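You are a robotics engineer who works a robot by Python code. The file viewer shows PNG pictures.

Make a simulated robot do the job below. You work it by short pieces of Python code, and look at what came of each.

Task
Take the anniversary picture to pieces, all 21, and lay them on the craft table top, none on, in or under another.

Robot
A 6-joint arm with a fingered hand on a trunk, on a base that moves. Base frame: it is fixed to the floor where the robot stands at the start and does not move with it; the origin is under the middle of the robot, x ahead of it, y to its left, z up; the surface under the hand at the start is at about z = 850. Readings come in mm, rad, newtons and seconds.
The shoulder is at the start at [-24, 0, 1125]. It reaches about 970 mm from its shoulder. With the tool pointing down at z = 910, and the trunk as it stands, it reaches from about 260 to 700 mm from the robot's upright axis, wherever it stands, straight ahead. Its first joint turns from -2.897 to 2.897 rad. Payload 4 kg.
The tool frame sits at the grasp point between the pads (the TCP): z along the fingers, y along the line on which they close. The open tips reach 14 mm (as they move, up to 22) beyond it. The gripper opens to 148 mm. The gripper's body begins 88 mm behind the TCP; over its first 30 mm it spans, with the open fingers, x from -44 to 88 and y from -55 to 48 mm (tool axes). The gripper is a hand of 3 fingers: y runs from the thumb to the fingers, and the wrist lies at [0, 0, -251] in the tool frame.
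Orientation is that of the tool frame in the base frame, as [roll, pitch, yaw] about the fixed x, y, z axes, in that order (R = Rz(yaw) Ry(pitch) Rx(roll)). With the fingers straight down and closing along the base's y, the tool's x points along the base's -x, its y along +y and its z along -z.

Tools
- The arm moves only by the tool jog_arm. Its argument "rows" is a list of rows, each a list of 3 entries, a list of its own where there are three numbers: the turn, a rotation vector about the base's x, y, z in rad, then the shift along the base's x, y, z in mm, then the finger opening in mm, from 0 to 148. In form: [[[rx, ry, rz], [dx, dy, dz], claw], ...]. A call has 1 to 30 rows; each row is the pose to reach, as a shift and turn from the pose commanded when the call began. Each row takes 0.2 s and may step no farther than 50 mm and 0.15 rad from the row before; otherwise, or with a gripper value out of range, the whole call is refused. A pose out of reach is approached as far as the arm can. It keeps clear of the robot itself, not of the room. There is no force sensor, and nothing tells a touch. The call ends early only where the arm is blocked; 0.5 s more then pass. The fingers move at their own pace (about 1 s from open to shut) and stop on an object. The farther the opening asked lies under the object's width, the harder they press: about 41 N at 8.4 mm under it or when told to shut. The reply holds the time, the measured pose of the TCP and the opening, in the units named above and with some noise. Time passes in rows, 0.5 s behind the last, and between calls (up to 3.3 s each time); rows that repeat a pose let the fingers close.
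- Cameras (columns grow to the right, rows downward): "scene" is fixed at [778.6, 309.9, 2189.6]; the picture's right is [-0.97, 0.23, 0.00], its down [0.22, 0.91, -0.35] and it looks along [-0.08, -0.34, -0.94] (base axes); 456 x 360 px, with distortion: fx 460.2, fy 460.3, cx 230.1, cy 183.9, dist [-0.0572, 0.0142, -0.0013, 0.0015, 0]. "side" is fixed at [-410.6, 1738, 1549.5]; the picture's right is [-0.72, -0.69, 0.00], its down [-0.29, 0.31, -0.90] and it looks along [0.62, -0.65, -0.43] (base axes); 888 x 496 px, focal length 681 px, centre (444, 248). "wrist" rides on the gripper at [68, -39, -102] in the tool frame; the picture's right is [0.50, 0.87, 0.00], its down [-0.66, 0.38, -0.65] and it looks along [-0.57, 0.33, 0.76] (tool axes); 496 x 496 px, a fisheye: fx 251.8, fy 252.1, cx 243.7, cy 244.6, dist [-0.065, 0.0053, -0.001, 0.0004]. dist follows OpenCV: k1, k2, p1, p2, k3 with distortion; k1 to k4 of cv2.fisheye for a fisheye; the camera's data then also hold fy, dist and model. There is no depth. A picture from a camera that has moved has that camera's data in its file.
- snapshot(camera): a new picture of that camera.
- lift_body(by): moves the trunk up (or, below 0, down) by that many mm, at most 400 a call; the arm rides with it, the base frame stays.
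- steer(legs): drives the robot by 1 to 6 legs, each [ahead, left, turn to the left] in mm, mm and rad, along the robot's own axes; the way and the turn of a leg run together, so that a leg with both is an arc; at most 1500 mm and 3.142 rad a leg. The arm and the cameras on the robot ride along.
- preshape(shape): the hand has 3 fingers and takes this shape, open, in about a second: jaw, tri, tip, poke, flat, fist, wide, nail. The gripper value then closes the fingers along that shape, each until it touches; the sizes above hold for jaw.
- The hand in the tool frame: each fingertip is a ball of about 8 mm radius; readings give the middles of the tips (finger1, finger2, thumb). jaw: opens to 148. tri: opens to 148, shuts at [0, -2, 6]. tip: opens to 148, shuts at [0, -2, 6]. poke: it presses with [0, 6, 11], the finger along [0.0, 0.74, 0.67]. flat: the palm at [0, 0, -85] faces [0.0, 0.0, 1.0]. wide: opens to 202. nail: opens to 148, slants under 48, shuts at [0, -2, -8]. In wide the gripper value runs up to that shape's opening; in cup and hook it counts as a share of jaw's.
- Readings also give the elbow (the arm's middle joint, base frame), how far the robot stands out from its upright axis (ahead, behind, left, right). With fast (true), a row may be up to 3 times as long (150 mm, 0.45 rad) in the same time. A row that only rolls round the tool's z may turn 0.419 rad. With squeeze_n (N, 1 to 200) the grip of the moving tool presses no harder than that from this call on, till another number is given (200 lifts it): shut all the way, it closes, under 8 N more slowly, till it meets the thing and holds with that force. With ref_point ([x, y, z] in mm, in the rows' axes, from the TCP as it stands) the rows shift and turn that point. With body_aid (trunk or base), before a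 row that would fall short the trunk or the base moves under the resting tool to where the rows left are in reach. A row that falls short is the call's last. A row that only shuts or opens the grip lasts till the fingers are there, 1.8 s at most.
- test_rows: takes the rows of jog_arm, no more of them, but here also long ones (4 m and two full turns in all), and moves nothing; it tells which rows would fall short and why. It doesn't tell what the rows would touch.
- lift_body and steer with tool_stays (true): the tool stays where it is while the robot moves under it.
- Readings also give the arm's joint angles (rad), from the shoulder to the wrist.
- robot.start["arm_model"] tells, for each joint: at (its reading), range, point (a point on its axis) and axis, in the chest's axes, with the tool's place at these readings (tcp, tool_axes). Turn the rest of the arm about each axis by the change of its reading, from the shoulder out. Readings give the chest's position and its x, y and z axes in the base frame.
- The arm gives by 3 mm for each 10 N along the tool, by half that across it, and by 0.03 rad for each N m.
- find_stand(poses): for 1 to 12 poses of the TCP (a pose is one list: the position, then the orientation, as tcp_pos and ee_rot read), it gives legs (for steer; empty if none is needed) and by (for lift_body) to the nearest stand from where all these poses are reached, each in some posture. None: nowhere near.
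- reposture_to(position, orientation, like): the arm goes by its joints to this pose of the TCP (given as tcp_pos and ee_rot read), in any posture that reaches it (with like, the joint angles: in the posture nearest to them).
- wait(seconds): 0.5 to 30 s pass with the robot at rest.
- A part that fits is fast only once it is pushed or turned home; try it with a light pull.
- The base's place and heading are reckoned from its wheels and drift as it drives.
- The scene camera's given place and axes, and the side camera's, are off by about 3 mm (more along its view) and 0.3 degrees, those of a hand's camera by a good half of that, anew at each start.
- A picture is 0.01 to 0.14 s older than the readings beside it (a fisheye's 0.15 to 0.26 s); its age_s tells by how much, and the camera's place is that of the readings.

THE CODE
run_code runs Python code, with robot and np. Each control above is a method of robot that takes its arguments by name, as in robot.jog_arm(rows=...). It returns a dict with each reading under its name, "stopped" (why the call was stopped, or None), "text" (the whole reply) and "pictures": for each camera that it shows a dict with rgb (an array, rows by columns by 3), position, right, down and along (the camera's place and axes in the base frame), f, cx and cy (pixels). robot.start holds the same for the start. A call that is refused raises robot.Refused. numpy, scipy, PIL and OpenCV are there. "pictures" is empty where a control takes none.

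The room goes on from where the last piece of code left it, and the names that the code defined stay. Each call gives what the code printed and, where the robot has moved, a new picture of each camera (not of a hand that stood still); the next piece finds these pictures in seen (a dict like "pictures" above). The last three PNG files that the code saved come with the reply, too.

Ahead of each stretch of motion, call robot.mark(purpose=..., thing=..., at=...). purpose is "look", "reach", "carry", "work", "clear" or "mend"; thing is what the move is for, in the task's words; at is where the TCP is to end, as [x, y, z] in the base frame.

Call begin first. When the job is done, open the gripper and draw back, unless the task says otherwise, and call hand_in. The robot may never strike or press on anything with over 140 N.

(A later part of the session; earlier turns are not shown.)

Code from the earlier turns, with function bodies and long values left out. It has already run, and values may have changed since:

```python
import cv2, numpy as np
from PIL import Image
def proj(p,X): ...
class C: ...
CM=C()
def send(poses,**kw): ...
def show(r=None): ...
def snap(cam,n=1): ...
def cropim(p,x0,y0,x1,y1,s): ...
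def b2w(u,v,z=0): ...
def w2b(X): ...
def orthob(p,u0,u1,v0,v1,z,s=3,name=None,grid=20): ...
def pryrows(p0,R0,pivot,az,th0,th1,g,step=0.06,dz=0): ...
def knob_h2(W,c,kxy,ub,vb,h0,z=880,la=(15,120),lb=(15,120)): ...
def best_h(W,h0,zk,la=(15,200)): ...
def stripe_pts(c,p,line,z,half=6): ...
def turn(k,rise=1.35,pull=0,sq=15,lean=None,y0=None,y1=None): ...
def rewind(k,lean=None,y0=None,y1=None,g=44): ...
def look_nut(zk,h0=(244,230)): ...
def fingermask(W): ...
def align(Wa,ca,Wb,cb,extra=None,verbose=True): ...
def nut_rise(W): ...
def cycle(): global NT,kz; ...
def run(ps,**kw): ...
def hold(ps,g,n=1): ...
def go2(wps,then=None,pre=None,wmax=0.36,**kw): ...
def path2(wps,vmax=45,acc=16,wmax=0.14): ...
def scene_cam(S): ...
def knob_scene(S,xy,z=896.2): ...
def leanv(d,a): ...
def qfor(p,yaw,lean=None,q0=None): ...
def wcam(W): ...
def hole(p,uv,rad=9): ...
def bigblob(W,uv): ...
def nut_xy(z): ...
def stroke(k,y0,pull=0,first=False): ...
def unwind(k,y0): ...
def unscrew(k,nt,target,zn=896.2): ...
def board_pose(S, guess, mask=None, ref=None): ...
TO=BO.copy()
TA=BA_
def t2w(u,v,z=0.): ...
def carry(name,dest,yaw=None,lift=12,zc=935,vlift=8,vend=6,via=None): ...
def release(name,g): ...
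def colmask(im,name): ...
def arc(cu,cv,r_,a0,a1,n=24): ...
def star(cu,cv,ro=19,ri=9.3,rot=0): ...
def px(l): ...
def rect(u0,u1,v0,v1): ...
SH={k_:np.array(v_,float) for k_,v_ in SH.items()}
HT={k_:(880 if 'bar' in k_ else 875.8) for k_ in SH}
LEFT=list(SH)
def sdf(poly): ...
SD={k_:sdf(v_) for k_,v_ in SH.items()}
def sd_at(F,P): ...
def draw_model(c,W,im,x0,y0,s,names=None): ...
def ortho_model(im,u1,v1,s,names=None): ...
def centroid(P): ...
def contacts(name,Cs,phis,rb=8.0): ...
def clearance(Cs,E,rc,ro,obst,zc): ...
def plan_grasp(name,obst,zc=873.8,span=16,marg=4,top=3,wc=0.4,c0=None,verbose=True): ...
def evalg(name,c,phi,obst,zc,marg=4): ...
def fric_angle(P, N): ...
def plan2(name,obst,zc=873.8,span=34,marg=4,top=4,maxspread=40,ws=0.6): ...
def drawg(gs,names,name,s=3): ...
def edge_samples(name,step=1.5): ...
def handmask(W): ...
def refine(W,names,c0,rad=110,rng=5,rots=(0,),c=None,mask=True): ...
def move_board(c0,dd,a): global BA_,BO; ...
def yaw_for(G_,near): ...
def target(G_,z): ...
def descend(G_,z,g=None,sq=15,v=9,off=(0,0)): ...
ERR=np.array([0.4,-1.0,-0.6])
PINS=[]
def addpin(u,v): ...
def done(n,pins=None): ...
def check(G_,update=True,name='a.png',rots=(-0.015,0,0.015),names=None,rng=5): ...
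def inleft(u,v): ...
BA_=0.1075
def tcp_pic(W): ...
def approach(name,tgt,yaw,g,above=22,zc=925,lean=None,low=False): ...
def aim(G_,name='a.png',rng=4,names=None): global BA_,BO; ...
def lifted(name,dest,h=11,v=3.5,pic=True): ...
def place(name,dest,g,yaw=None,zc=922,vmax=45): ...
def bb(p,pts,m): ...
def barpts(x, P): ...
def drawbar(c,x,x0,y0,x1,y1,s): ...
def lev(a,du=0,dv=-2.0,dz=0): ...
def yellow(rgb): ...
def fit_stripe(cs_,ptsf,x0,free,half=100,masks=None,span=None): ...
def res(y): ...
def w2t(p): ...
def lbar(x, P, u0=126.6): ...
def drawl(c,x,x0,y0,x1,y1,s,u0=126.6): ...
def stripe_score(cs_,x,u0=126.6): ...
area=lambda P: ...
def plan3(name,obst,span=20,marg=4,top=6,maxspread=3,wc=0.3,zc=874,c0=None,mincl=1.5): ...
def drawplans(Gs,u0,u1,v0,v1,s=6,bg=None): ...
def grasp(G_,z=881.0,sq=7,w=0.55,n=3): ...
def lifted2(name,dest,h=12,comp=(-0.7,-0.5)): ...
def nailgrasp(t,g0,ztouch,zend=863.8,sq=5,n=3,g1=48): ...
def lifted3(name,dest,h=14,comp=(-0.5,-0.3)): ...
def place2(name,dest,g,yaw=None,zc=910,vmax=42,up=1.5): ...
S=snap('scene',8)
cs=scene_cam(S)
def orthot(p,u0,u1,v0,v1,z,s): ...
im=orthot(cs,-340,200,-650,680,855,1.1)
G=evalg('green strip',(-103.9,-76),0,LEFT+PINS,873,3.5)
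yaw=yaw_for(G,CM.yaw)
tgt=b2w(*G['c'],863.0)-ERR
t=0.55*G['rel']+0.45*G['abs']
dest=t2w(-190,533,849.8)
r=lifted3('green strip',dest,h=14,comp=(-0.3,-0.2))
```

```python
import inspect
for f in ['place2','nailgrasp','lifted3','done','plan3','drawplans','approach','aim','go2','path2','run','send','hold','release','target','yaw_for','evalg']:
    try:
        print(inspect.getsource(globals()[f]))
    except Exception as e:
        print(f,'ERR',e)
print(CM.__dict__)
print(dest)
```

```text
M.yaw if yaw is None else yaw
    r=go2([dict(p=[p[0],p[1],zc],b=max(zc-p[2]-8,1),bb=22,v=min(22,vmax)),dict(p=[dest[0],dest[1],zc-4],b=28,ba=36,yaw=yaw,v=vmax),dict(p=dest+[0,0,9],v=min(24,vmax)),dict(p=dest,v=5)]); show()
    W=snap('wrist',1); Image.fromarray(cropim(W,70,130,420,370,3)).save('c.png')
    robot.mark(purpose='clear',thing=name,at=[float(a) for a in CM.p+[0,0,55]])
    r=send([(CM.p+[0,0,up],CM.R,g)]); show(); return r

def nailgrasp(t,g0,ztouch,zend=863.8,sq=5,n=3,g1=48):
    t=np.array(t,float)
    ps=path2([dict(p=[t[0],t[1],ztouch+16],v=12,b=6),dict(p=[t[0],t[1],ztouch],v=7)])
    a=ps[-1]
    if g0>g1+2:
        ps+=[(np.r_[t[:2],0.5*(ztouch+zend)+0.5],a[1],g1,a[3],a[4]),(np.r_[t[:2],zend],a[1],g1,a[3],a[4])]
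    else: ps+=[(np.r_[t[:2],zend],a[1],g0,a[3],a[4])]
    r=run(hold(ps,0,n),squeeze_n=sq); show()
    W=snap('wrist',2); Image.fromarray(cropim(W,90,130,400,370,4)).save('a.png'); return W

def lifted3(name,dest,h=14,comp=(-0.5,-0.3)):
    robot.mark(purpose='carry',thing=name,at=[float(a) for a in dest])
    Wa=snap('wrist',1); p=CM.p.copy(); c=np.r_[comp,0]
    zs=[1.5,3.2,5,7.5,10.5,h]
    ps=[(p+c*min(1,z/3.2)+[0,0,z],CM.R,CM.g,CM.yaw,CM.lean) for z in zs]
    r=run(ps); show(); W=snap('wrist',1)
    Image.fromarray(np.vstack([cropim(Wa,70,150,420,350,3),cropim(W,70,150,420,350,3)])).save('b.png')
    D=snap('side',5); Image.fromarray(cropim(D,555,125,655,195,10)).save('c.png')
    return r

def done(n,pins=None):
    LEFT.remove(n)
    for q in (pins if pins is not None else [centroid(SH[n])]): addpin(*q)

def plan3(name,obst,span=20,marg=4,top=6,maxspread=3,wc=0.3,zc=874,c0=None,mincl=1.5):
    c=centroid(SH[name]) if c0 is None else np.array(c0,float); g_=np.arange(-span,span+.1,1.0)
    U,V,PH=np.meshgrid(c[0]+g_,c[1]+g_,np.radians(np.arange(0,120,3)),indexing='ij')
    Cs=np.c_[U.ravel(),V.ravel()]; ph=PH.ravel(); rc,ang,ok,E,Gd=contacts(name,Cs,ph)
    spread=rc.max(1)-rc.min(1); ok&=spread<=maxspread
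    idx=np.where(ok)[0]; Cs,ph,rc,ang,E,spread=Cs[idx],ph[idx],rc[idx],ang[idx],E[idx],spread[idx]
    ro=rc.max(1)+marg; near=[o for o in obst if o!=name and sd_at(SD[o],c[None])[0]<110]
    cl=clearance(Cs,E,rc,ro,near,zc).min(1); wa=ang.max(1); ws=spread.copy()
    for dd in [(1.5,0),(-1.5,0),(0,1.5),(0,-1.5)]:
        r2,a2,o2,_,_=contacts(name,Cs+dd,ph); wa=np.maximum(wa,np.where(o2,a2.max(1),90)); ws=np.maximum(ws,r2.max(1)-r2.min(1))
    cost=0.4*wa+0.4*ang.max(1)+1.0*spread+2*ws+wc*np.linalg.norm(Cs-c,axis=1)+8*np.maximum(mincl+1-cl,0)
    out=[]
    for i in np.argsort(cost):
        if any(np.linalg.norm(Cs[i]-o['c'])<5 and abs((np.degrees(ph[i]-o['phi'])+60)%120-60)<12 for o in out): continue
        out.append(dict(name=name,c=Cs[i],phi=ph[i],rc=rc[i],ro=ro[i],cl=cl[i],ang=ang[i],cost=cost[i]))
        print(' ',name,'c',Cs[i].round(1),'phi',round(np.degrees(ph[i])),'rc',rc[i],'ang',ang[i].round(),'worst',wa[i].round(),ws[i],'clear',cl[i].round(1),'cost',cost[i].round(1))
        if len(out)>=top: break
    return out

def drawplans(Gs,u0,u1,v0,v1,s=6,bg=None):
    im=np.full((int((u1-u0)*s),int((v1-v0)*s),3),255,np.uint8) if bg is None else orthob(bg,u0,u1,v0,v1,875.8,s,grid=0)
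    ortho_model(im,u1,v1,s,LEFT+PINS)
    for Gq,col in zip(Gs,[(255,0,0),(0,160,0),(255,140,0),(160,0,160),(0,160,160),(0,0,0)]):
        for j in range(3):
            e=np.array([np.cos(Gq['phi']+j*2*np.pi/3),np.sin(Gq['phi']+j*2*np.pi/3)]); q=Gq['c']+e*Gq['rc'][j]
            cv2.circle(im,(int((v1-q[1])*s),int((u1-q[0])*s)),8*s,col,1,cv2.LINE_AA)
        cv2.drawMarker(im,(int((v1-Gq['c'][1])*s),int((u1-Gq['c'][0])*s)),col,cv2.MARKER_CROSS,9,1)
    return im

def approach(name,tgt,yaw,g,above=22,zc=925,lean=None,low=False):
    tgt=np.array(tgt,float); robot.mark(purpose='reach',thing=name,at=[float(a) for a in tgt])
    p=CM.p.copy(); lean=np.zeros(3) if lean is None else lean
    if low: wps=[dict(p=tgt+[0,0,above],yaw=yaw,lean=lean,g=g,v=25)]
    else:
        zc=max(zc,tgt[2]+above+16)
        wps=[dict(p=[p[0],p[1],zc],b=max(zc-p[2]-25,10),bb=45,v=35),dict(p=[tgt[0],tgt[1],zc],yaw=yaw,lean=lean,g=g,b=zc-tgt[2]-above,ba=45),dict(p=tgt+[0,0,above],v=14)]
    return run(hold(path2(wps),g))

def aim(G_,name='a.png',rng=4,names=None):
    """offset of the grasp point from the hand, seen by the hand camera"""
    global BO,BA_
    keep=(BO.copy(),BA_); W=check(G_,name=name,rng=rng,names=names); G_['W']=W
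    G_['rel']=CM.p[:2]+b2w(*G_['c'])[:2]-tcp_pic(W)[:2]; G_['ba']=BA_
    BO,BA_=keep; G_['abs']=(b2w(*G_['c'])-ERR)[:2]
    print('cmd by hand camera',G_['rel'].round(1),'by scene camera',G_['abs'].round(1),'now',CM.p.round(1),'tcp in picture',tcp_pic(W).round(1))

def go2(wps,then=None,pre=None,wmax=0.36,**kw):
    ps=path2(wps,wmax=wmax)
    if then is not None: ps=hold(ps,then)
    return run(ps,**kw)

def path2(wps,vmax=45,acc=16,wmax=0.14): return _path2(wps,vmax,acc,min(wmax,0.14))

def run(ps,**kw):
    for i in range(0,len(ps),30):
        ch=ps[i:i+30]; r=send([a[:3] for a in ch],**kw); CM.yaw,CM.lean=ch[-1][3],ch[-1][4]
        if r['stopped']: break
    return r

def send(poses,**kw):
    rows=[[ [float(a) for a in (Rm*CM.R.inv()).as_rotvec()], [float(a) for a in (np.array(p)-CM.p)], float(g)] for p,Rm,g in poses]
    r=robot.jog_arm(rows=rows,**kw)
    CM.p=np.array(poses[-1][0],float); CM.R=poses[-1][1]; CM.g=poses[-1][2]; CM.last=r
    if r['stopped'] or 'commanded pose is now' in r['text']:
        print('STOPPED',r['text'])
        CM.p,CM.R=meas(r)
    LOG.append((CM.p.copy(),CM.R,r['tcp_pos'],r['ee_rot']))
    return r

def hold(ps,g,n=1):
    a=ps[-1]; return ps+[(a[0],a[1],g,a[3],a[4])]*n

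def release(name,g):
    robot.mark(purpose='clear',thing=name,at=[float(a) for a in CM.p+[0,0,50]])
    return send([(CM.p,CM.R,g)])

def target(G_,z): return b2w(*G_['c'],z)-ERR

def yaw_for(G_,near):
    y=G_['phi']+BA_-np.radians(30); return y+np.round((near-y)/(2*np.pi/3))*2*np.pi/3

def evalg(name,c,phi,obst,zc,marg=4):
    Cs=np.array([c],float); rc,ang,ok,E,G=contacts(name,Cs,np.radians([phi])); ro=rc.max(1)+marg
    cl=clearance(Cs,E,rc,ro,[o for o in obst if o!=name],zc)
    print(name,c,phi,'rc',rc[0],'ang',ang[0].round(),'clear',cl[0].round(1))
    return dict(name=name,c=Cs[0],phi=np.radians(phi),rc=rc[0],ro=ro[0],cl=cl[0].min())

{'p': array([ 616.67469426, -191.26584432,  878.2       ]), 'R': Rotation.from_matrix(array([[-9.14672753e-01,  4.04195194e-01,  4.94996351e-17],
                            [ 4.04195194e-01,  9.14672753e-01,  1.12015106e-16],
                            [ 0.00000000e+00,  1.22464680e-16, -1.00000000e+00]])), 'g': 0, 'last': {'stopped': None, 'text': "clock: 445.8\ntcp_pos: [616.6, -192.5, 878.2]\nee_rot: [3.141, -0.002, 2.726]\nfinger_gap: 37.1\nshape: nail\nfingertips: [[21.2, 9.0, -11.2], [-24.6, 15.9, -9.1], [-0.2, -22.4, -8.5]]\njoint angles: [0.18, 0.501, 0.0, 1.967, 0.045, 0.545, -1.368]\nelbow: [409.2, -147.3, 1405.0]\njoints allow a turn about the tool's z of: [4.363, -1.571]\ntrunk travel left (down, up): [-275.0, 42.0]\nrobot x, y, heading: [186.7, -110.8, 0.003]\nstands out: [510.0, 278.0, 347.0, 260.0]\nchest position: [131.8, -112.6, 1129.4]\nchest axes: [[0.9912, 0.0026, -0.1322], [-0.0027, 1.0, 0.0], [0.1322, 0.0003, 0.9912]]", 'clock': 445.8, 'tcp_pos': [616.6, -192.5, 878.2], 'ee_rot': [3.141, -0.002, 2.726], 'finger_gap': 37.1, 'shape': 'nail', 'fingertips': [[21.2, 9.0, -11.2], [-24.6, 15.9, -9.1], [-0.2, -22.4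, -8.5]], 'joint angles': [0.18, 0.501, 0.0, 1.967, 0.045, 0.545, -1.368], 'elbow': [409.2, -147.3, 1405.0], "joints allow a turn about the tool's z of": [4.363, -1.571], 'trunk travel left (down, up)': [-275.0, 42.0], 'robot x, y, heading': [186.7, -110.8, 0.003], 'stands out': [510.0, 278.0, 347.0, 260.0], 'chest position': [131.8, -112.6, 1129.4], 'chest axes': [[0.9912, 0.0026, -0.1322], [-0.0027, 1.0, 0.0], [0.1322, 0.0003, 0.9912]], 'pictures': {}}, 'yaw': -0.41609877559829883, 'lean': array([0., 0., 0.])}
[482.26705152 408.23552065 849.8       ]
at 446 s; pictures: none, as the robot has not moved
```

```python
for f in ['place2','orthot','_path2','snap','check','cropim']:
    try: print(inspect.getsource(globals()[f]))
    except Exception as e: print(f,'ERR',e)
print(TA,BA_,LEFT,PINS)
print({k:(np.array(v).min(0).round(),np.array(v).max(0).round()) for k,v in SH.items() if k in ('green strip','black cat','brown cat')})
print('grip pt in board', w2b(*CM.p[:2]) if True else None)
```

```text
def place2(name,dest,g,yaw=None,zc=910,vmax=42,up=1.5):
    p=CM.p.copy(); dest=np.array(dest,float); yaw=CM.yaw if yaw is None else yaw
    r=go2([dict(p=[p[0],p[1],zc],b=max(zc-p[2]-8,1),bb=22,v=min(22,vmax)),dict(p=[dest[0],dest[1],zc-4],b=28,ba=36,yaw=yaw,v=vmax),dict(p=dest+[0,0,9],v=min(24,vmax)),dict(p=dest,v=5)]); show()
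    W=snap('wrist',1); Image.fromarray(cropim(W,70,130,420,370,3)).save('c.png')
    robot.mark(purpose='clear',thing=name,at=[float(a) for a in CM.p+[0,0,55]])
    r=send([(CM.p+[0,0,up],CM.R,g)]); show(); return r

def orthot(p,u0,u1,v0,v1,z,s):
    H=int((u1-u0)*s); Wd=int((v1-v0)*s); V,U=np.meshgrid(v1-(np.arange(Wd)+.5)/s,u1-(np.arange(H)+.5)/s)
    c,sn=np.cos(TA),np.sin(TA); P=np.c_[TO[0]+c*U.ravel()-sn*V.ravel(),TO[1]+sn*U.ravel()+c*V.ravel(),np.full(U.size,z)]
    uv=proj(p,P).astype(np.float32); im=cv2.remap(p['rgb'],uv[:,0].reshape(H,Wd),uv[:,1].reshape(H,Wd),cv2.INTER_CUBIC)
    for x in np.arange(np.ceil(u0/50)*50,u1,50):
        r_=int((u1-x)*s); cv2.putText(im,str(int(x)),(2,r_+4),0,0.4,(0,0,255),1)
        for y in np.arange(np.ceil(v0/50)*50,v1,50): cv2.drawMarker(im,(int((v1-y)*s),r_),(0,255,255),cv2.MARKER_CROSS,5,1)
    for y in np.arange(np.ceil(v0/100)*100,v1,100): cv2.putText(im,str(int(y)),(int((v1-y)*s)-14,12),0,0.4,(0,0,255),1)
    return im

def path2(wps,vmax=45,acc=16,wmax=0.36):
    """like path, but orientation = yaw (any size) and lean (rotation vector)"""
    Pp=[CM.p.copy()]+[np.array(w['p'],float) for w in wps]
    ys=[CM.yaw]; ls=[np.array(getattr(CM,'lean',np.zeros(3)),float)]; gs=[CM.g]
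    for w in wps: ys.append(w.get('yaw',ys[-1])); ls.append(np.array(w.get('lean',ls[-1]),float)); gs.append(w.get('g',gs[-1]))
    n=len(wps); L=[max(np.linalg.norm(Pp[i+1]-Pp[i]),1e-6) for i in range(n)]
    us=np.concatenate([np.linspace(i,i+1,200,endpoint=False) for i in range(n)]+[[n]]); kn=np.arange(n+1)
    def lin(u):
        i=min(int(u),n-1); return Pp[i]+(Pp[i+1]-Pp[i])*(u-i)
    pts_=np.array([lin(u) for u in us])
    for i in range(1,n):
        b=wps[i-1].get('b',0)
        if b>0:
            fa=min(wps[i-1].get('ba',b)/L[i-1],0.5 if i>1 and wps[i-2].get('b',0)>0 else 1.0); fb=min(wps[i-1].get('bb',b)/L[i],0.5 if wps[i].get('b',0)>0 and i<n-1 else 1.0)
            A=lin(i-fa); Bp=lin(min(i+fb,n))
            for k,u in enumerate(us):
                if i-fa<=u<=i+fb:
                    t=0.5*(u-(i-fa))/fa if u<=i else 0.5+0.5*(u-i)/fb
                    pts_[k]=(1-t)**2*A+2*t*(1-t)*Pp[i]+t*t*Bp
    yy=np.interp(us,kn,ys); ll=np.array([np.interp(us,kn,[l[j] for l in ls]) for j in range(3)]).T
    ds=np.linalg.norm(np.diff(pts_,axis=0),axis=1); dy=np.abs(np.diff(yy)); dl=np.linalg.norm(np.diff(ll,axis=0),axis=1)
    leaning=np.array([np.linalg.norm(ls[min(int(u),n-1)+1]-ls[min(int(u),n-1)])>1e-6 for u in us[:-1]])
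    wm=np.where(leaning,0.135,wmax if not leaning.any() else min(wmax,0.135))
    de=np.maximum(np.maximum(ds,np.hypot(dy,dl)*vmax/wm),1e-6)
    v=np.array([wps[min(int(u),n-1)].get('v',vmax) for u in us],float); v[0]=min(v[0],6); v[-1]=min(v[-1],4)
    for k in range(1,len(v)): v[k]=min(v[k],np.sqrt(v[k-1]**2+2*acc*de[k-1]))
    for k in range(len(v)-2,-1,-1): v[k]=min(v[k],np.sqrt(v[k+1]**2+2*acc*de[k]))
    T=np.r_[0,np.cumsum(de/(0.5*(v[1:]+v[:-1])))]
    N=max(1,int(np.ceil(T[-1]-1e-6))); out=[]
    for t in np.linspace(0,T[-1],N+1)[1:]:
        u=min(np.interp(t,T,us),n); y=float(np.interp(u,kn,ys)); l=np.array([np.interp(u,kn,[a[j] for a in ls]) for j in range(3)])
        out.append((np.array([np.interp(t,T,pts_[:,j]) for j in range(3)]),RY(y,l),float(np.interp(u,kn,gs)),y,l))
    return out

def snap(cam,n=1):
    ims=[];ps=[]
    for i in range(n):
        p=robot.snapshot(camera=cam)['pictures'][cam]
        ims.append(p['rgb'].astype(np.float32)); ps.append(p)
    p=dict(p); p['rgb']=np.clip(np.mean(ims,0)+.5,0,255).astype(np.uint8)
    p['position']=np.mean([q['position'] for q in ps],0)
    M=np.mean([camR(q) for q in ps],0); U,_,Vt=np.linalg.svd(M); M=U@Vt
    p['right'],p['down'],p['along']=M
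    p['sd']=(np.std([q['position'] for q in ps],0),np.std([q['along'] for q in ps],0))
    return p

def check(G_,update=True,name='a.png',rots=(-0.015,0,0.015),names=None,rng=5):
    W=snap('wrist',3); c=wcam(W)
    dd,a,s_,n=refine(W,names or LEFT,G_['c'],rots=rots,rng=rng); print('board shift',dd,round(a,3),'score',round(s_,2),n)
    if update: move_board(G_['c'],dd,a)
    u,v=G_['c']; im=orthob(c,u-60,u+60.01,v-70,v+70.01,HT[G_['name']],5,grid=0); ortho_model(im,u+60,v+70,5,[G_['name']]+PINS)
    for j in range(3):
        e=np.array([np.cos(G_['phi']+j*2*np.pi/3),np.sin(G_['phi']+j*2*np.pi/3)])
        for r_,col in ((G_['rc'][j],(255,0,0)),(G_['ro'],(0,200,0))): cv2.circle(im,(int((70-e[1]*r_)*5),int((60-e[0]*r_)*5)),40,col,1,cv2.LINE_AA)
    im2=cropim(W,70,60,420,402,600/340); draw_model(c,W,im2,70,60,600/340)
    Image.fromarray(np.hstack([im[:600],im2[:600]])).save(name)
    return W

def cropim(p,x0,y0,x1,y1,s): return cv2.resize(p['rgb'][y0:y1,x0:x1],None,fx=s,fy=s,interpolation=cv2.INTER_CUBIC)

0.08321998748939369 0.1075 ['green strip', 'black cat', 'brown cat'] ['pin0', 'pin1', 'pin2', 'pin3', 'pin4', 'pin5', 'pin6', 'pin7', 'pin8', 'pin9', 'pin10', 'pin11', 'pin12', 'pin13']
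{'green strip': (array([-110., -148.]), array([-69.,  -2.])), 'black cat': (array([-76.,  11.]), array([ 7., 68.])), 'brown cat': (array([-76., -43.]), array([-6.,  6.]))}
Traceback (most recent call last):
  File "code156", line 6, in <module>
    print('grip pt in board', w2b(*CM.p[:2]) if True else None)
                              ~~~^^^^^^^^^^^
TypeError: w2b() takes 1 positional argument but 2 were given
at 446 s; pictures: none, as the robot has not moved
```

```python
robot.mark(purpose='carry',thing='green strip',at=[float(a) for a in dest])
p=CM.p.copy(); zc=912; yaw=CM.yaw+(TA-BA_)
r=go2([dict(p=[p[0],p[1],zc],b=max(zc-p[2]-8,1),bb=22,v=22),dict(p=[dest[0],dest[1],zc-4],b=28,ba=36,yaw=yaw,v=42),dict(p=dest+[0,0,9],v=24),dict(p=dest,v=5)]); show()
W=snap('wrist',1); Image.fromarray(cropim(W,70,130,420,370,3)).save('c.png')
```

```text
t 450.3 tcp [482.2 408.1 849.1] err [-0.1 -0.1 -0.7] rot err [ 0.    -0.003 -0.001] gap 37.9 tips [[20.6, 9.4, -12.0], [-26.2, 16.7, -8.8], [-0.2, -22.4, -8.5]] q [-1.01  0.9   0.    1.35 -0.15  0.83 -0.01] stop None
at 450 s; pictures: scene, wrist, side, c.png
```

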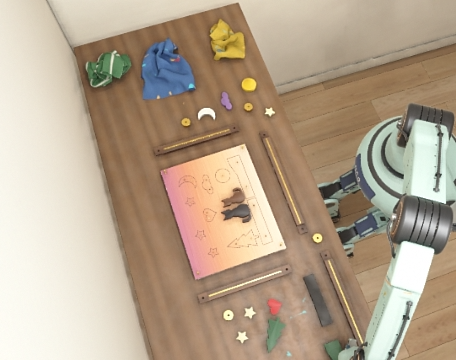

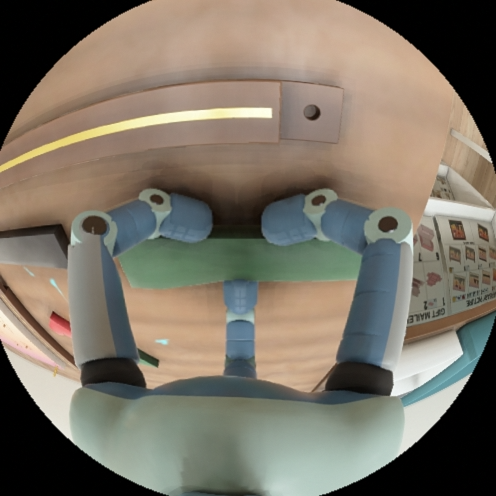

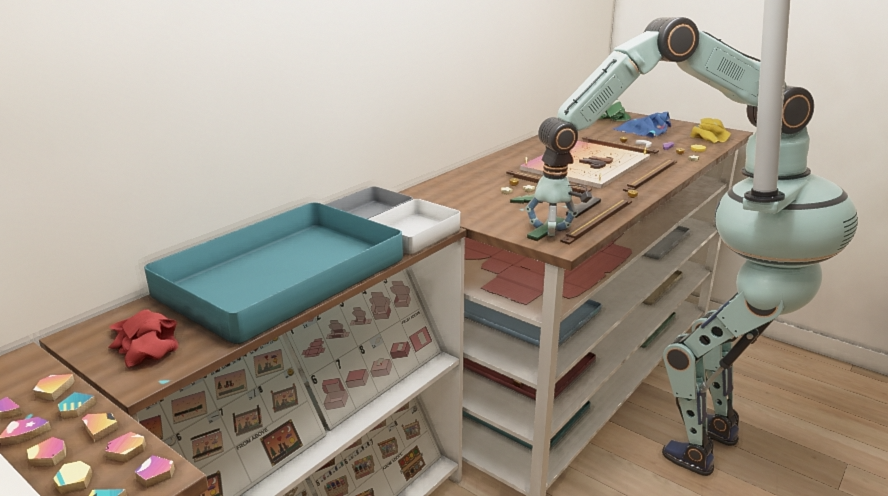

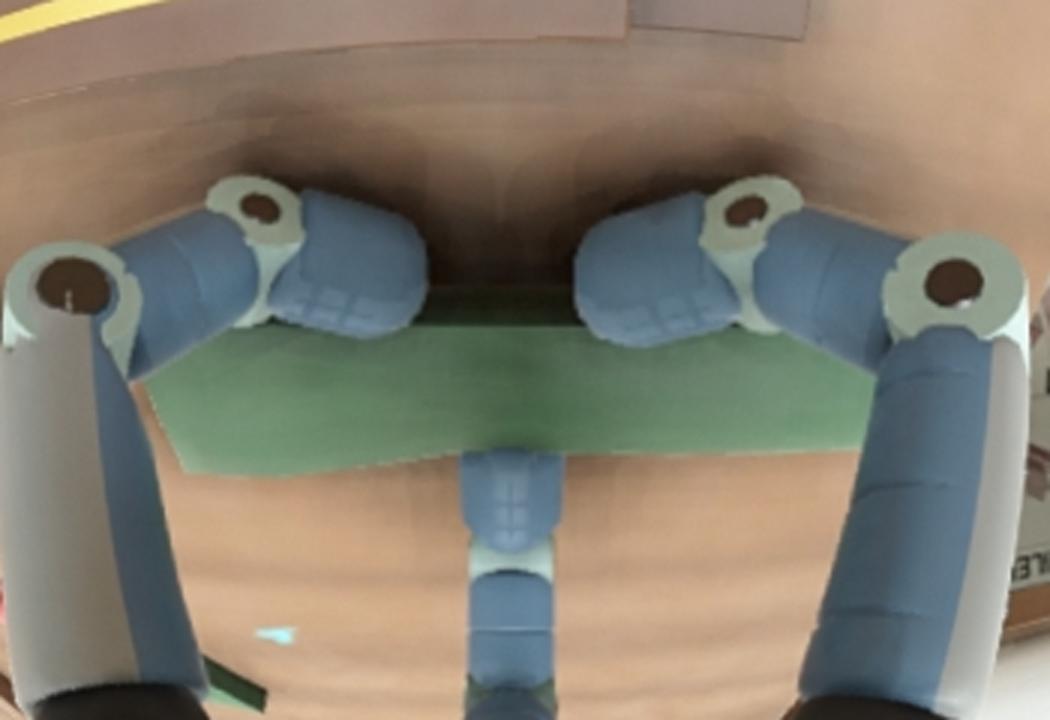

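```python
r=release('green strip',49); show()
done('green strip',pins=[(-95,-25),(-95,-125)])
S=snap('scene',8); cs=scene_cam(S) if 'scene_cam' in globals() else S
im=orthob(cs,-115,45.01,-90,110.01,875.5,5,grid=0); ortho_model(im,45,110,5,LEFT+PINS); Image.fromarray(im).save('a.png')
```

```text
t 452.0 tcp [481.3 408.3 852.5] err [-1.   0.1  2.7] rot err [ 0.004 -0.011 -0.001] gap 45.8 tips [[24.9, 11.9, -10.6], [-26.7, 17.1, -5.0], [0.0, -28.8, -9.0]] q [-1.02  0.89  0.    1.35 -0.16  0.83 -0.  ] stop None
at 452 s; pictures: scene, wrist, side, a.png
```

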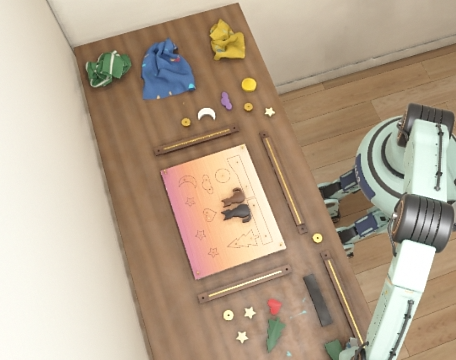

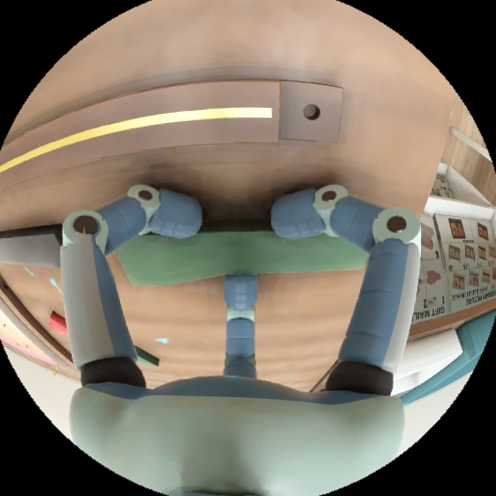

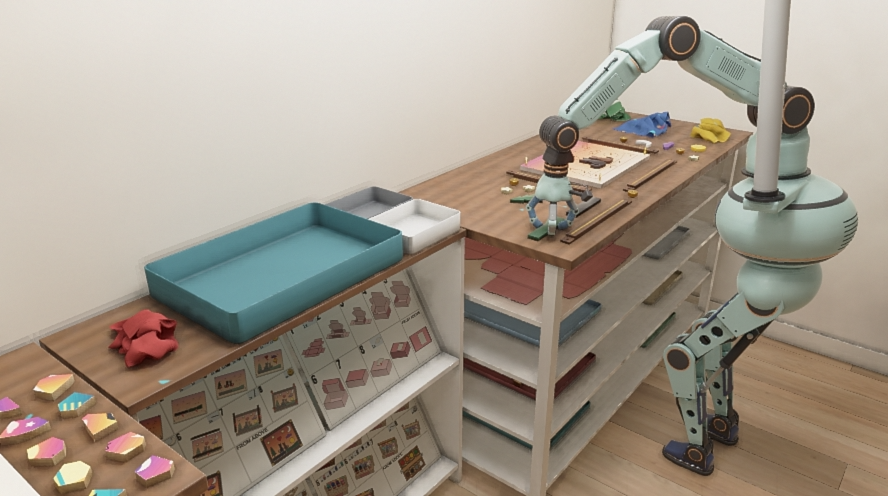

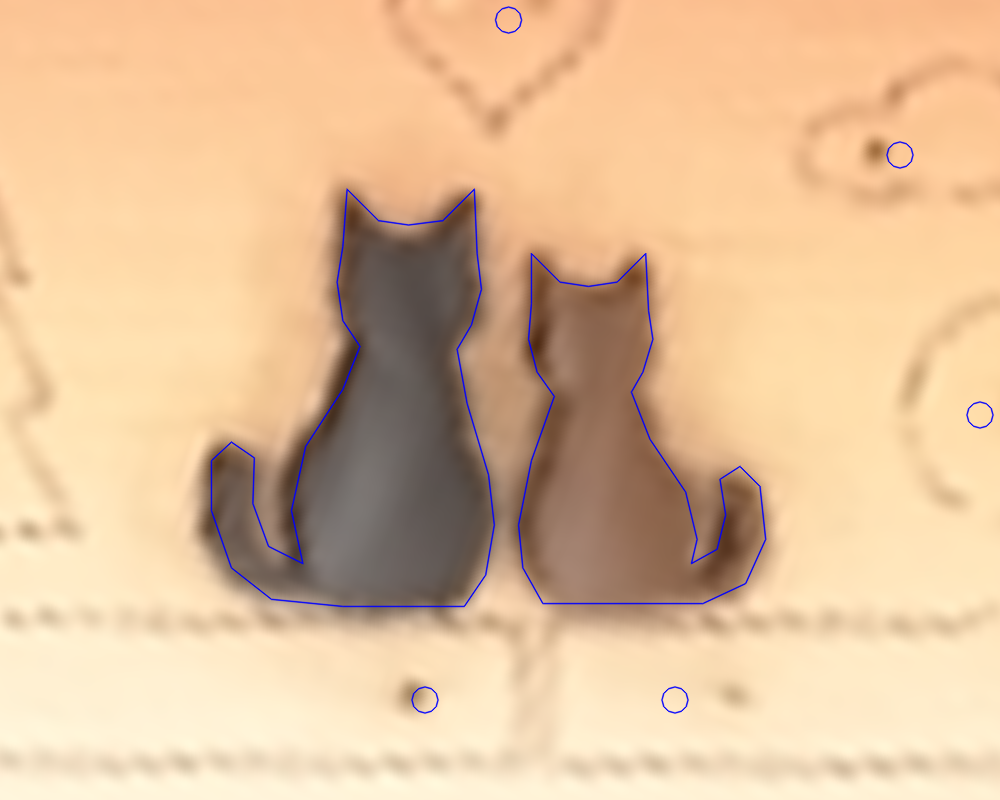

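```python
cp=np.array([68,-39,-102.]); rt=np.array([.5,.87,0]); dn=np.array([-.66,.38,-.65]); al=np.array([-.57,.33,.76])
K=np.array([[251.8,0,243.7],[0,252.1,244.6],[0,0,1]]); Dd=np.array([-0.065,0.0053,-0.001,0.0004])
def rayt(px):
    x=cv2.fisheye.undistortPoints(np.array([[px]],np.float64),K,Dd)[0,0]; return x[0]*rt+x[1]*dn+al
for nm,px,xo in [('DIP',(142,194),9),('PIP',(86,228),9),('tip',(185,213),0),('low edge1',(160,187),4),('low edge2',(128,190),4),('low3',(100,208),4)]:
    d=rayt(px); t=(xo-cp[0])/d[0]; print(nm,(cp+t*d).round(1))
print({p:(np.array(SH[p]).mean(0).round(1),HT[p]) for p in PINS})
for n in ['brown cat','black cat']:
    for ms in (3,6,10):
        print(n,ms); plan3(n,LEFT+PINS,span=26,marg=4,top=4,maxspread=ms,zc=873.5)
```

```text
DIP [  9.  -51.5 -19.6]
PIP [  9.  -62.3 -48.4]
tip [  0.  -30.9  -7.1]
low edge1 [  4.  -46.9  -1.7]
low edge2 [  4.  -59.1 -14. ]
low3 [  4.  -64.4 -31.6]
{'pin0': (array([ 66. , 119.7]), 872.5), 'pin1': (array([41. ,  8.3]), 872.5), 'pin2': (array([-10. , 118.7]), 872.5), 'pin3': (array([-50. , 118.7]), 872.5), 'pin4': (array([85.7, 57.5]), 872.5), 'pin5': (array([ 82.7, -51. ]), 872.5), 'pin6': (array([  53. , -110.5]), 872.5), 'pin7': (array([  73., -121.]), 872.5), 'pin8': (array([ 14., -70.]), 872.5), 'pin9': (array([  14., -101.]), 872.5), 'pin10': (array([-38., -86.]), 872.5), 'pin11': (array([ -38., -110.]), 872.5), 'pin12': (array([-95.,  25.]), 872.5), 'pin13': (array([-95., 125.]), 872.5), 'pin14': (array([-95., -25.]), 872.5), 'pin15': (array([ -95., -125.]), 872.5)}
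brown cat 3
  brown cat c [-55. -16.] phi 54 rc [30.5 28.5 30. ] ang [17.  6. 23.] worst 34.0 4.0 clear -8.2 cost 120.8
  brown cat c [-23.  -9.] phi 3 rc [19. 21. 19.] ang [1. 2. 4.] worst 21.0 4.5 clear -11.4 cost 139.9
  brown cat c [-43. -15.] phi 12 rc [39.5 38.  37. ] ang [19. 33. 21.] worst 53.0 4.5 clear -11.7 cost 160.9
  brown cat c [-48.  -9.] phi 33 rc [38.  36.5 38. ] ang [49. 22. 42.] worst 57.0 4.0 clear -11.7 cost 167.1
brown cat 6
  brown cat c [-55. -16.] phi 54 rc [30.5 28.5 30. ] ang [17.  6. 23.] worst 34.0 4.0 clear -8.2 cost 120.8
  brown cat c [-23.  -9.] phi 3 rc [19. 21. 19.] ang [1. 2. 4.] worst 21.0 4.5 clear -11.4 cost 139.9
  brown cat c [-44. -17.] phi 12 rc [40.5 40.  35. ] ang [ 4. 26. 23.] worst 30.0 8.5 clear -10.0 cost 146.5
  brown cat c [-48.  -9.] phi 33 rc [38.  36.5 38. ] ang [49. 22. 42.] worst 57.0 4.0 clear -11.7 cost 167.1
brown cat 10
  brown cat c [-55. -16.] phi 54 rc [30.5 28.5 30. ] ang [17.  6. 23.] worst 34.0 4.0 clear -8.2 cost 120.8
  brown cat c [-45. -19.] phi 15 rc [42. 42. 32.] ang [10. 14. 23.] worst 28.0 13.0 clear -5.6 cost 123.1
  brown cat c [-23.  -9.] phi 3 rc [19. 21. 19.] ang [1. 2. 4.] worst 21.0 4.5 clear -11.4 cost 139.9
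  brown cat c [-49. -16.] phi 12 rc [46.  37.  36.5] ang [25. 15. 25.] worst 57.0 11.5 clear -6.9 cost 141.8
black cat 3
  black cat c [-39.5  29.3] phi 90 rc [42. 43. 45.] ang [46. 28. 60.] worst 60.0 7.0 clear -2.9 cost 109.4
  black cat c [-44.5  31.3] phi 87 rc [42.5 42.5 45.5] ang [35. 13. 49.] worst 51.0 6.5 clear -6.8 cost 131.2
  black cat c [-50.5  37.3] phi 69 rc [34.5 34.  35. ] ang [29.  9. 27.] worst 40.0 3.5 clear -11.1 cost 147.0
  black cat c [-54.5  31.3] phi 54 rc [28.5 29.5 27.5] ang [2. 6. 7.] worst 10.0 4.0 clear -14.1 cost 153.3
black cat 6
  black cat c [-40.5  30.3] phi 90 rc [42. 43. 47.] ang [45. 28. 59.] worst 60.0 9.0 clear -1.9 cost 106.8
  black cat c [-45.5  32.3] phi 87 rc [42.5 42.  47. ] ang [25.  3. 49.] worst 54.0 8.5 clear -6.5 cost 136.0
  black cat c [-37.5  26.3] phi 90 rc [42.5 41.  39. ] ang [49. 38. 59.] worst 67.0 7.5 clear -6.5 cost 143.5
  black cat c [-50.5  37.3] phi 69 rc [34.5 34.  35. ] ang [29.  9. 27.] worst 40.0 3.5 clear -11.1 cost 147.0
black cat 10
  black cat c [-40.5  31.3] phi 90 rc [41. 44. 49.] ang [45. 29. 52.] worst 60.0 12.0 clear -0.5 cost 101.6
  black cat c [-45.5  32.3] phi 90 rc [43. 42. 51.] ang [11. 14. 60.] worst 60.0 12.5 clear -3.2 cost 128.5
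  black cat c [-37.5  27.3] phi 90 rc [41.5 42.  41. ] ang [49. 33. 60.] worst 67.0 5.0 clear -5.7 cost 129.6
  black cat c [-50.5  37.3] phi 69 rc [34.5 34.  35. ] ang [29.  9. 27.] worst 40.0 3.5 clear -11.1 cost 147.0
at 452 s; pictures: none, as the robot has not moved
```

```python
def setpin(n,u,v): SH[n]=np.array(arc(u,v,2.6,0,330,12)); SD[n]=sdf(SH[n])
setpin('pin12',-94,27); setpin('pin14',-94,-36)
def clear_nail(Cs,E,rc,ro,obst,zc=873.6):
    cl=np.full(rc.shape,99.)
    for o in obst:
        for t in (0,0.5,1):
            rr=rc+(ro[:,None]-rc)*t
            for d_ in (0,4,8,12,16,20,24):
                R_=8.5+min(d_,12)/12; dz=zc+0.5*d_-HT[o]
                if dz>=R_: continue
                rh=R_ if dz<=0 else np.sqrt(R_**2-dz**2)
                cl=np.minimum(cl,sd_at(SD[o],Cs[:,None,:]+E*(rr+d_)[...,None])-rh)
    return cl
def fc(Cs,E,rc,Gd):
    N=Gd/np.maximum(np.linalg.norm(Gd,axis=-1,keepdims=True),1e-6); Pc=Cs[:,None,:]+E*rc[...,None]-8*N
    best=np.full(len(Cs),180.)
    for a in np.arange(0.04,0.96,0.06):
        for b in np.arange(0.04,0.97-a,0.06):
            P=a*Pc[:,0]+b*Pc[:,1]+(1-a-b)*Pc[:,2]; D=Pc-P[:,None]; D/=np.linalg.norm(D,axis=-1,keepdims=True)
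            best=np.minimum(best,np.degrees(np.arccos(np.clip((D*N).sum(-1),-1,1))).max(1))
    return best,Pc
def search(name,obst,nail,marg=3.5,span=30,maxspread=25,mincl=0.5):
    c=centroid(SH[name]); g_=np.arange(-span,span+.1,1.0)
    U,V,PH=np.meshgrid(c[0]+g_,c[1]+g_,np.radians(np.arange(0,120,3)),indexing='ij')
    Cs=np.c_[U.ravel(),V.ravel()]; ph=PH.ravel(); outs=[]
    for i in range(0,len(Cs),20000):
        rc,ang,ok,E,Gd=contacts(name,Cs[i:i+20000],ph[i:i+20000]); sp=rc.max(1)-rc.min(1); ok&=(sp<=maxspread)
        if nail: ok&=rc.max(1)<=33
        outs.append([a[ok] for a in (Cs[i:i+20000],ph[i:i+20000],rc,ang,E,Gd,sp)])
    Cs,ph,rc,ang,E,Gd,sp=[np.concatenate(a) for a in zip(*outs)]
    ro=rc.max(1)+marg; near=[o for o in obst if o!=name and sd_at(SD[o],c[None])[0]<110]
    cl=(clear_nail(Cs,E,rc,ro,near) if nail else clearance(Cs,E,rc,ro,near,873.8)).min(1); m=cl>=mincl
    Cs,ph,rc,ang,E,Gd,sp,ro,cl=[a[m] for a in (Cs,ph,rc,ang,E,Gd,sp,ro,cl)]
    f,Pc=fc(Cs,E,rc,Gd)
    return dict(name=name,Cs=Cs,ph=ph,rc=rc,ang=ang,sp=sp,ro=ro,cl=cl,f=f,Pc=Pc)
def best(Rr,cost,top=5):
    out=[]
    for i in np.argsort(cost):
        if any(np.linalg.norm(Rr['Cs'][i]-o['c'])<6 and abs((np.degrees(Rr['ph'][i]-o['phi'])+60)%120-60)<12 for o in out): continue
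        out.append(dict(name=Rr['name'],c=Rr['Cs'][i],phi=Rr['ph'][i],rc=Rr['rc'][i],ro=Rr['ro'][i],cl=Rr['cl'][i]))
        print(' ',Rr['name'],Rr['Cs'][i].round(1),'phi',round(np.degrees(Rr['ph'][i])),'rc',Rr['rc'][i],'ang',Rr['ang'][i].round(),'fc',Rr['f'][i].round(),'cl',Rr['cl'][i].round(1),'cost',cost[i].round(1))
        if len(out)>=top: break
    return out
RR={}; ims=[]
for n in ['brown cat','black cat']:
    for nail in (True,False):
        Rr=RR[n,nail]=search(n,LEFT+PINS,nail); print(n,'nail' if nail else 'jaw',len(Rr['f']))
        if len(Rr['f']):
            Gs=best(Rr,Rr['f']+0.3*Rr['ang'].max(1)+1.5*Rr['sp'],4); ims.append(drawplans(Gs,-105,25,-65,90,4))
while len(ims)<4: ims.append(ims[0]*0)
Image.fromarray(np.vstack([np.hstack(ims[:2]),np.hstack(ims[2:])])).save('a.png')
```

```text
brown cat nail 583
  brown cat [-70. -26.] phi 114 rc [32.5 17.  28. ] ang [49. 27. 50.] fc 25.0 cl 0.8 cost 62.8
  brown cat [-66. -43.] phi 12 rc [26.  26.   6.5] ang [ 9. 48.  9.] fc 30.0 cl 5.2 cost 73.9
  brown cat [-76. -30.] phi 0 rc [32.5 15.   9.5] ang [26. 60. 33.] fc 24.0 cl 1.6 cost 76.7
  brown cat [-70. -32.] phi 3 rc [26.5 25.  14.5] ang [ 1. 57. 13.] fc 43.0 cl 8.4 cost 77.9
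brown cat jaw 1037
  brown cat [-48. -23.] phi 18 rc [46.  44.5 27.5] ang [ 7.  2. 17.] fc 2.0 cl 1.8 cost 35.2
  brown cat [-68. -27.] phi 114 rc [35.5 18.5 25. ] ang [35. 27. 37.] fc 15.0 cl 1.5 cost 51.5
  brown cat [-54. -23.] phi 18 rc [52.5 39.5 28. ] ang [26. 27. 20.] fc 7.0 cl 0.6 cost 52.3
  brown cat [-61. -30.] phi 0 rc [17.5 41.5 20.5] ang [26. 23.  5.] fc 15.0 cl 1.3 cost 58.5
black cat nail 0
black cat jaw 421
  black cat [-41.5  46.3] phi 102 rc [30.  53.  52.5] ang [12.  8.  1.] fc 3.0 cl 1.6 cost 41.0
  black cat [-44.5  36.3] phi 96 rc [39.5 44.5 63.5] ang [ 6. 19. 11.] fc 1.0 cl 1.2 cost 42.4
  black cat [-47.5  44.3] phi 105 rc [32.5 47.5 57.5] ang [15.  5.  7.] fc 3.0 cl 1.5 cost 44.7
  black cat [-63.5  52.3] phi 6 rc [25.  19.5 44.5] ang [35. 13. 22.] fc 4.0 cl 0.7 cost 51.6
at 452 s; pictures: a.png
```

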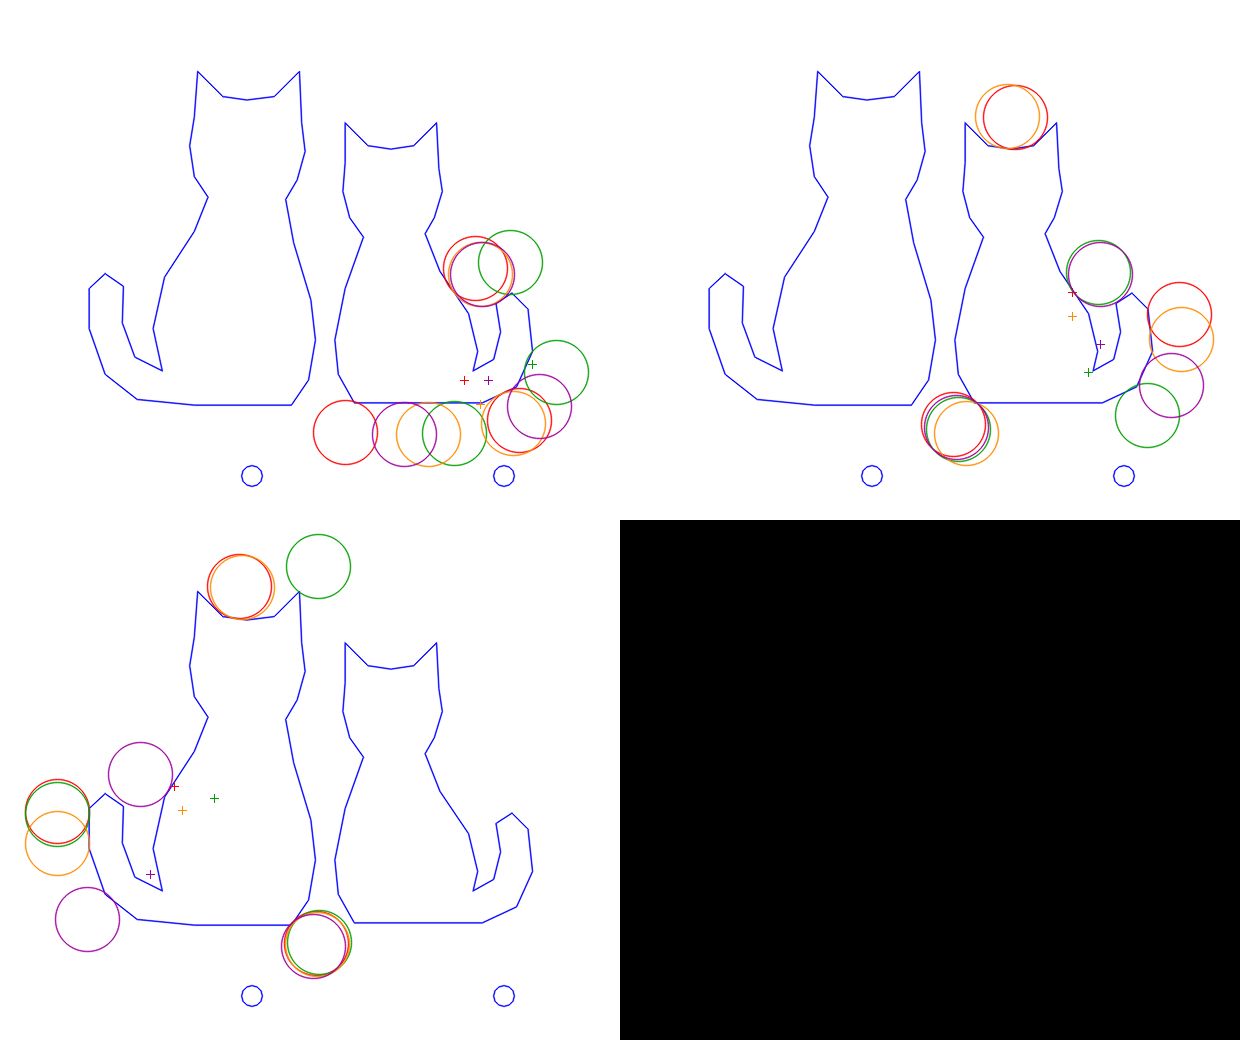

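```python
for c_,ph_ in [((-48,-23),18),((-50,-23),17),((-49,-24),19),((-50,-24),20),((-48,-24),20)]:
    evalg('brown cat',c_,ph_,LEFT+PINS,873.8,marg=3.5)
G=evalg('brown cat',(-49,-23.5),19,LEFT+PINS,873.8,marg=3.5)
p=CM.p.copy()
robot.mark(purpose='clear',thing='green strip',at=[float(p[0]),float(p[1]),925.])
ps=[(p+[0,0,z],CM.R,g,CM.yaw,CM.lean) for z,g in [(5,53),(14,57),(32,64),(56,72),(71,78),(75,80)]]
r=run(ps); show()
W=snap('wrist',2); Image.fromarray(cropim(W,40,60,450,400,2.5)).save('c.png')
```

```text
brown cat (-48, -23) 18 rc [46.  44.5 27.5] ang [ 7.  2. 17.] clear [12.2  1.8 13.3]
brown cat (-50, -23) 17 rc [48. 43. 28.] ang [ 3.  2. 21.] clear [12.6  2.1 15.6]
brown cat (-49, -24) 19 rc [47.5 44.5 26.5] ang [11. 12. 14.] clear [11.8  4.  12.5]
brown cat (-50, -24) 20 rc [48.5 43.  26.5] ang [23. 23. 14.] clear [10.5  5.  12.3]
brown cat (-48, -24) 20 rc [46.5 45.  26.5] ang [15. 12. 19.] clear [11.2  4.2 11. ]
brown cat (-49, -23.5) 19 rc [47.5 44.  27. ] ang [15.  9. 14.] clear [11.3  3.7 12.7]
t 453.6 tcp [482.8 405.4 925. ] err [ 0.5 -2.8  0.2] rot err [ 0.004 -0.003 -0.001] gap 79.4 tips [[41.1, 24.4, 6.7], [-40.6, 24.6, 5.9], [0.1, -48.1, 6.4]] q [-1.03  0.78  0.    1.35 -0.14  0.95 -0.02] stop None
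at 454 s; pictures: scene, wrist, side, c.png
```

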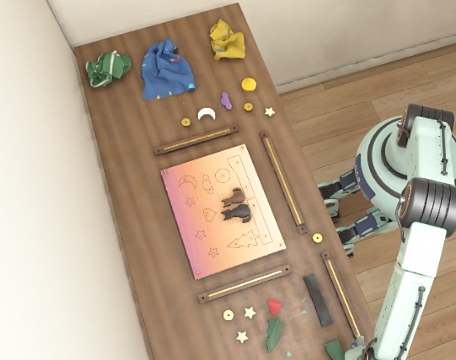

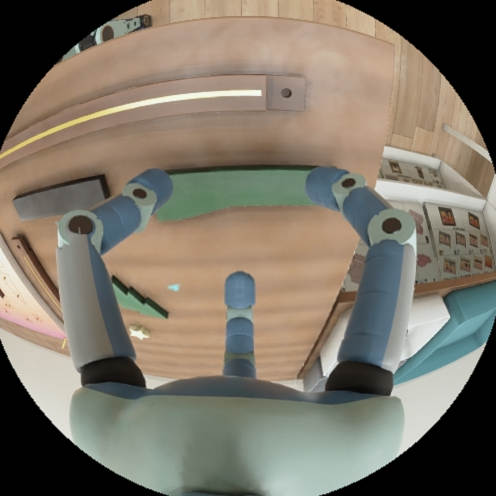

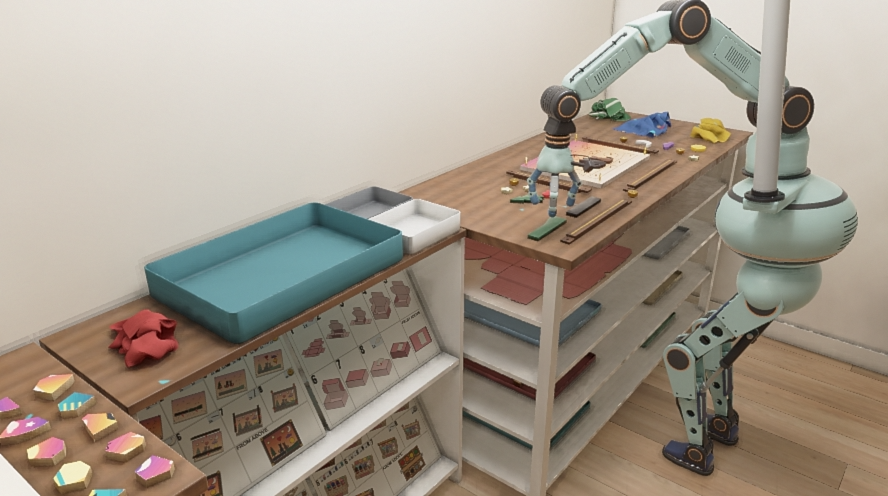

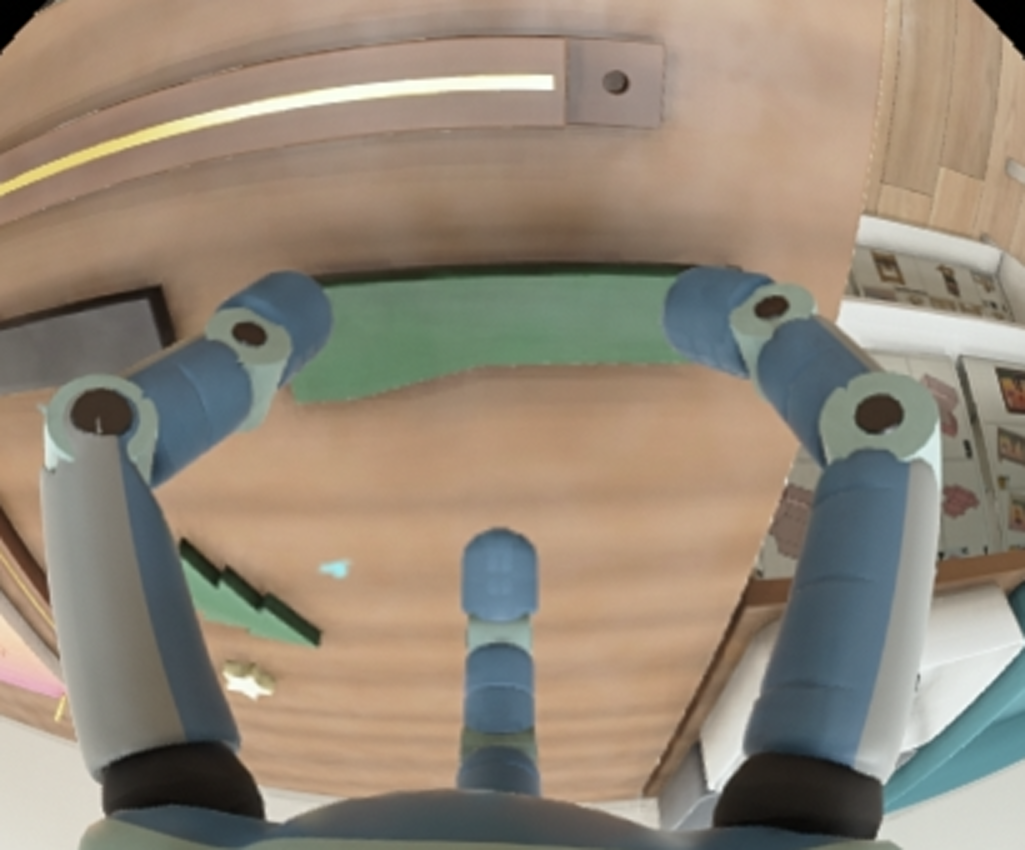

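```python
tg=target(G,880.3); yw=yaw_for(G,CM.yaw); print(tg,yw)
robot.mark(purpose='reach',thing='brown cat',at=[float(a) for a in tg])
r=robot.preshape(shape='jaw'); CM.g=148
ps=path2([dict(p=[tg[0],tg[1],925],yaw=yw,g=87,b=22,ba=45),dict(p=tg+[0,0,22],v=14)])
r=run(hold(ps,87)); show()
aim(G)
```

```text
[ 665.50424272 -132.12170521  880.9       ] -0.0844862177193762
t 458.4 tcp [ 665.9 -132.9  902.2] err [ 0.4 -0.8 -0.7] rot err [ 0.001 -0.001 -0.002] gap 86.5 tips [[44.6, 24.6, 6.4], [-44.0, 24.6, 5.8], [0.1, -52.7, 6.1]] q [ 0.04  0.52  0.    1.81  0.01  0.68 -1.54] stop None
board shift [-3.25 -0.5 ] -0.015 score 1.25 307
cmd by hand camera [ 662.9 -134.2] by scene camera [ 665.5 -132.1] now [ 665.5 -132.1  902.9] tcp in picture [ 665.3 -131.9  901.3]
at 458 s; pictures: scene, wrist, side, a.png
```

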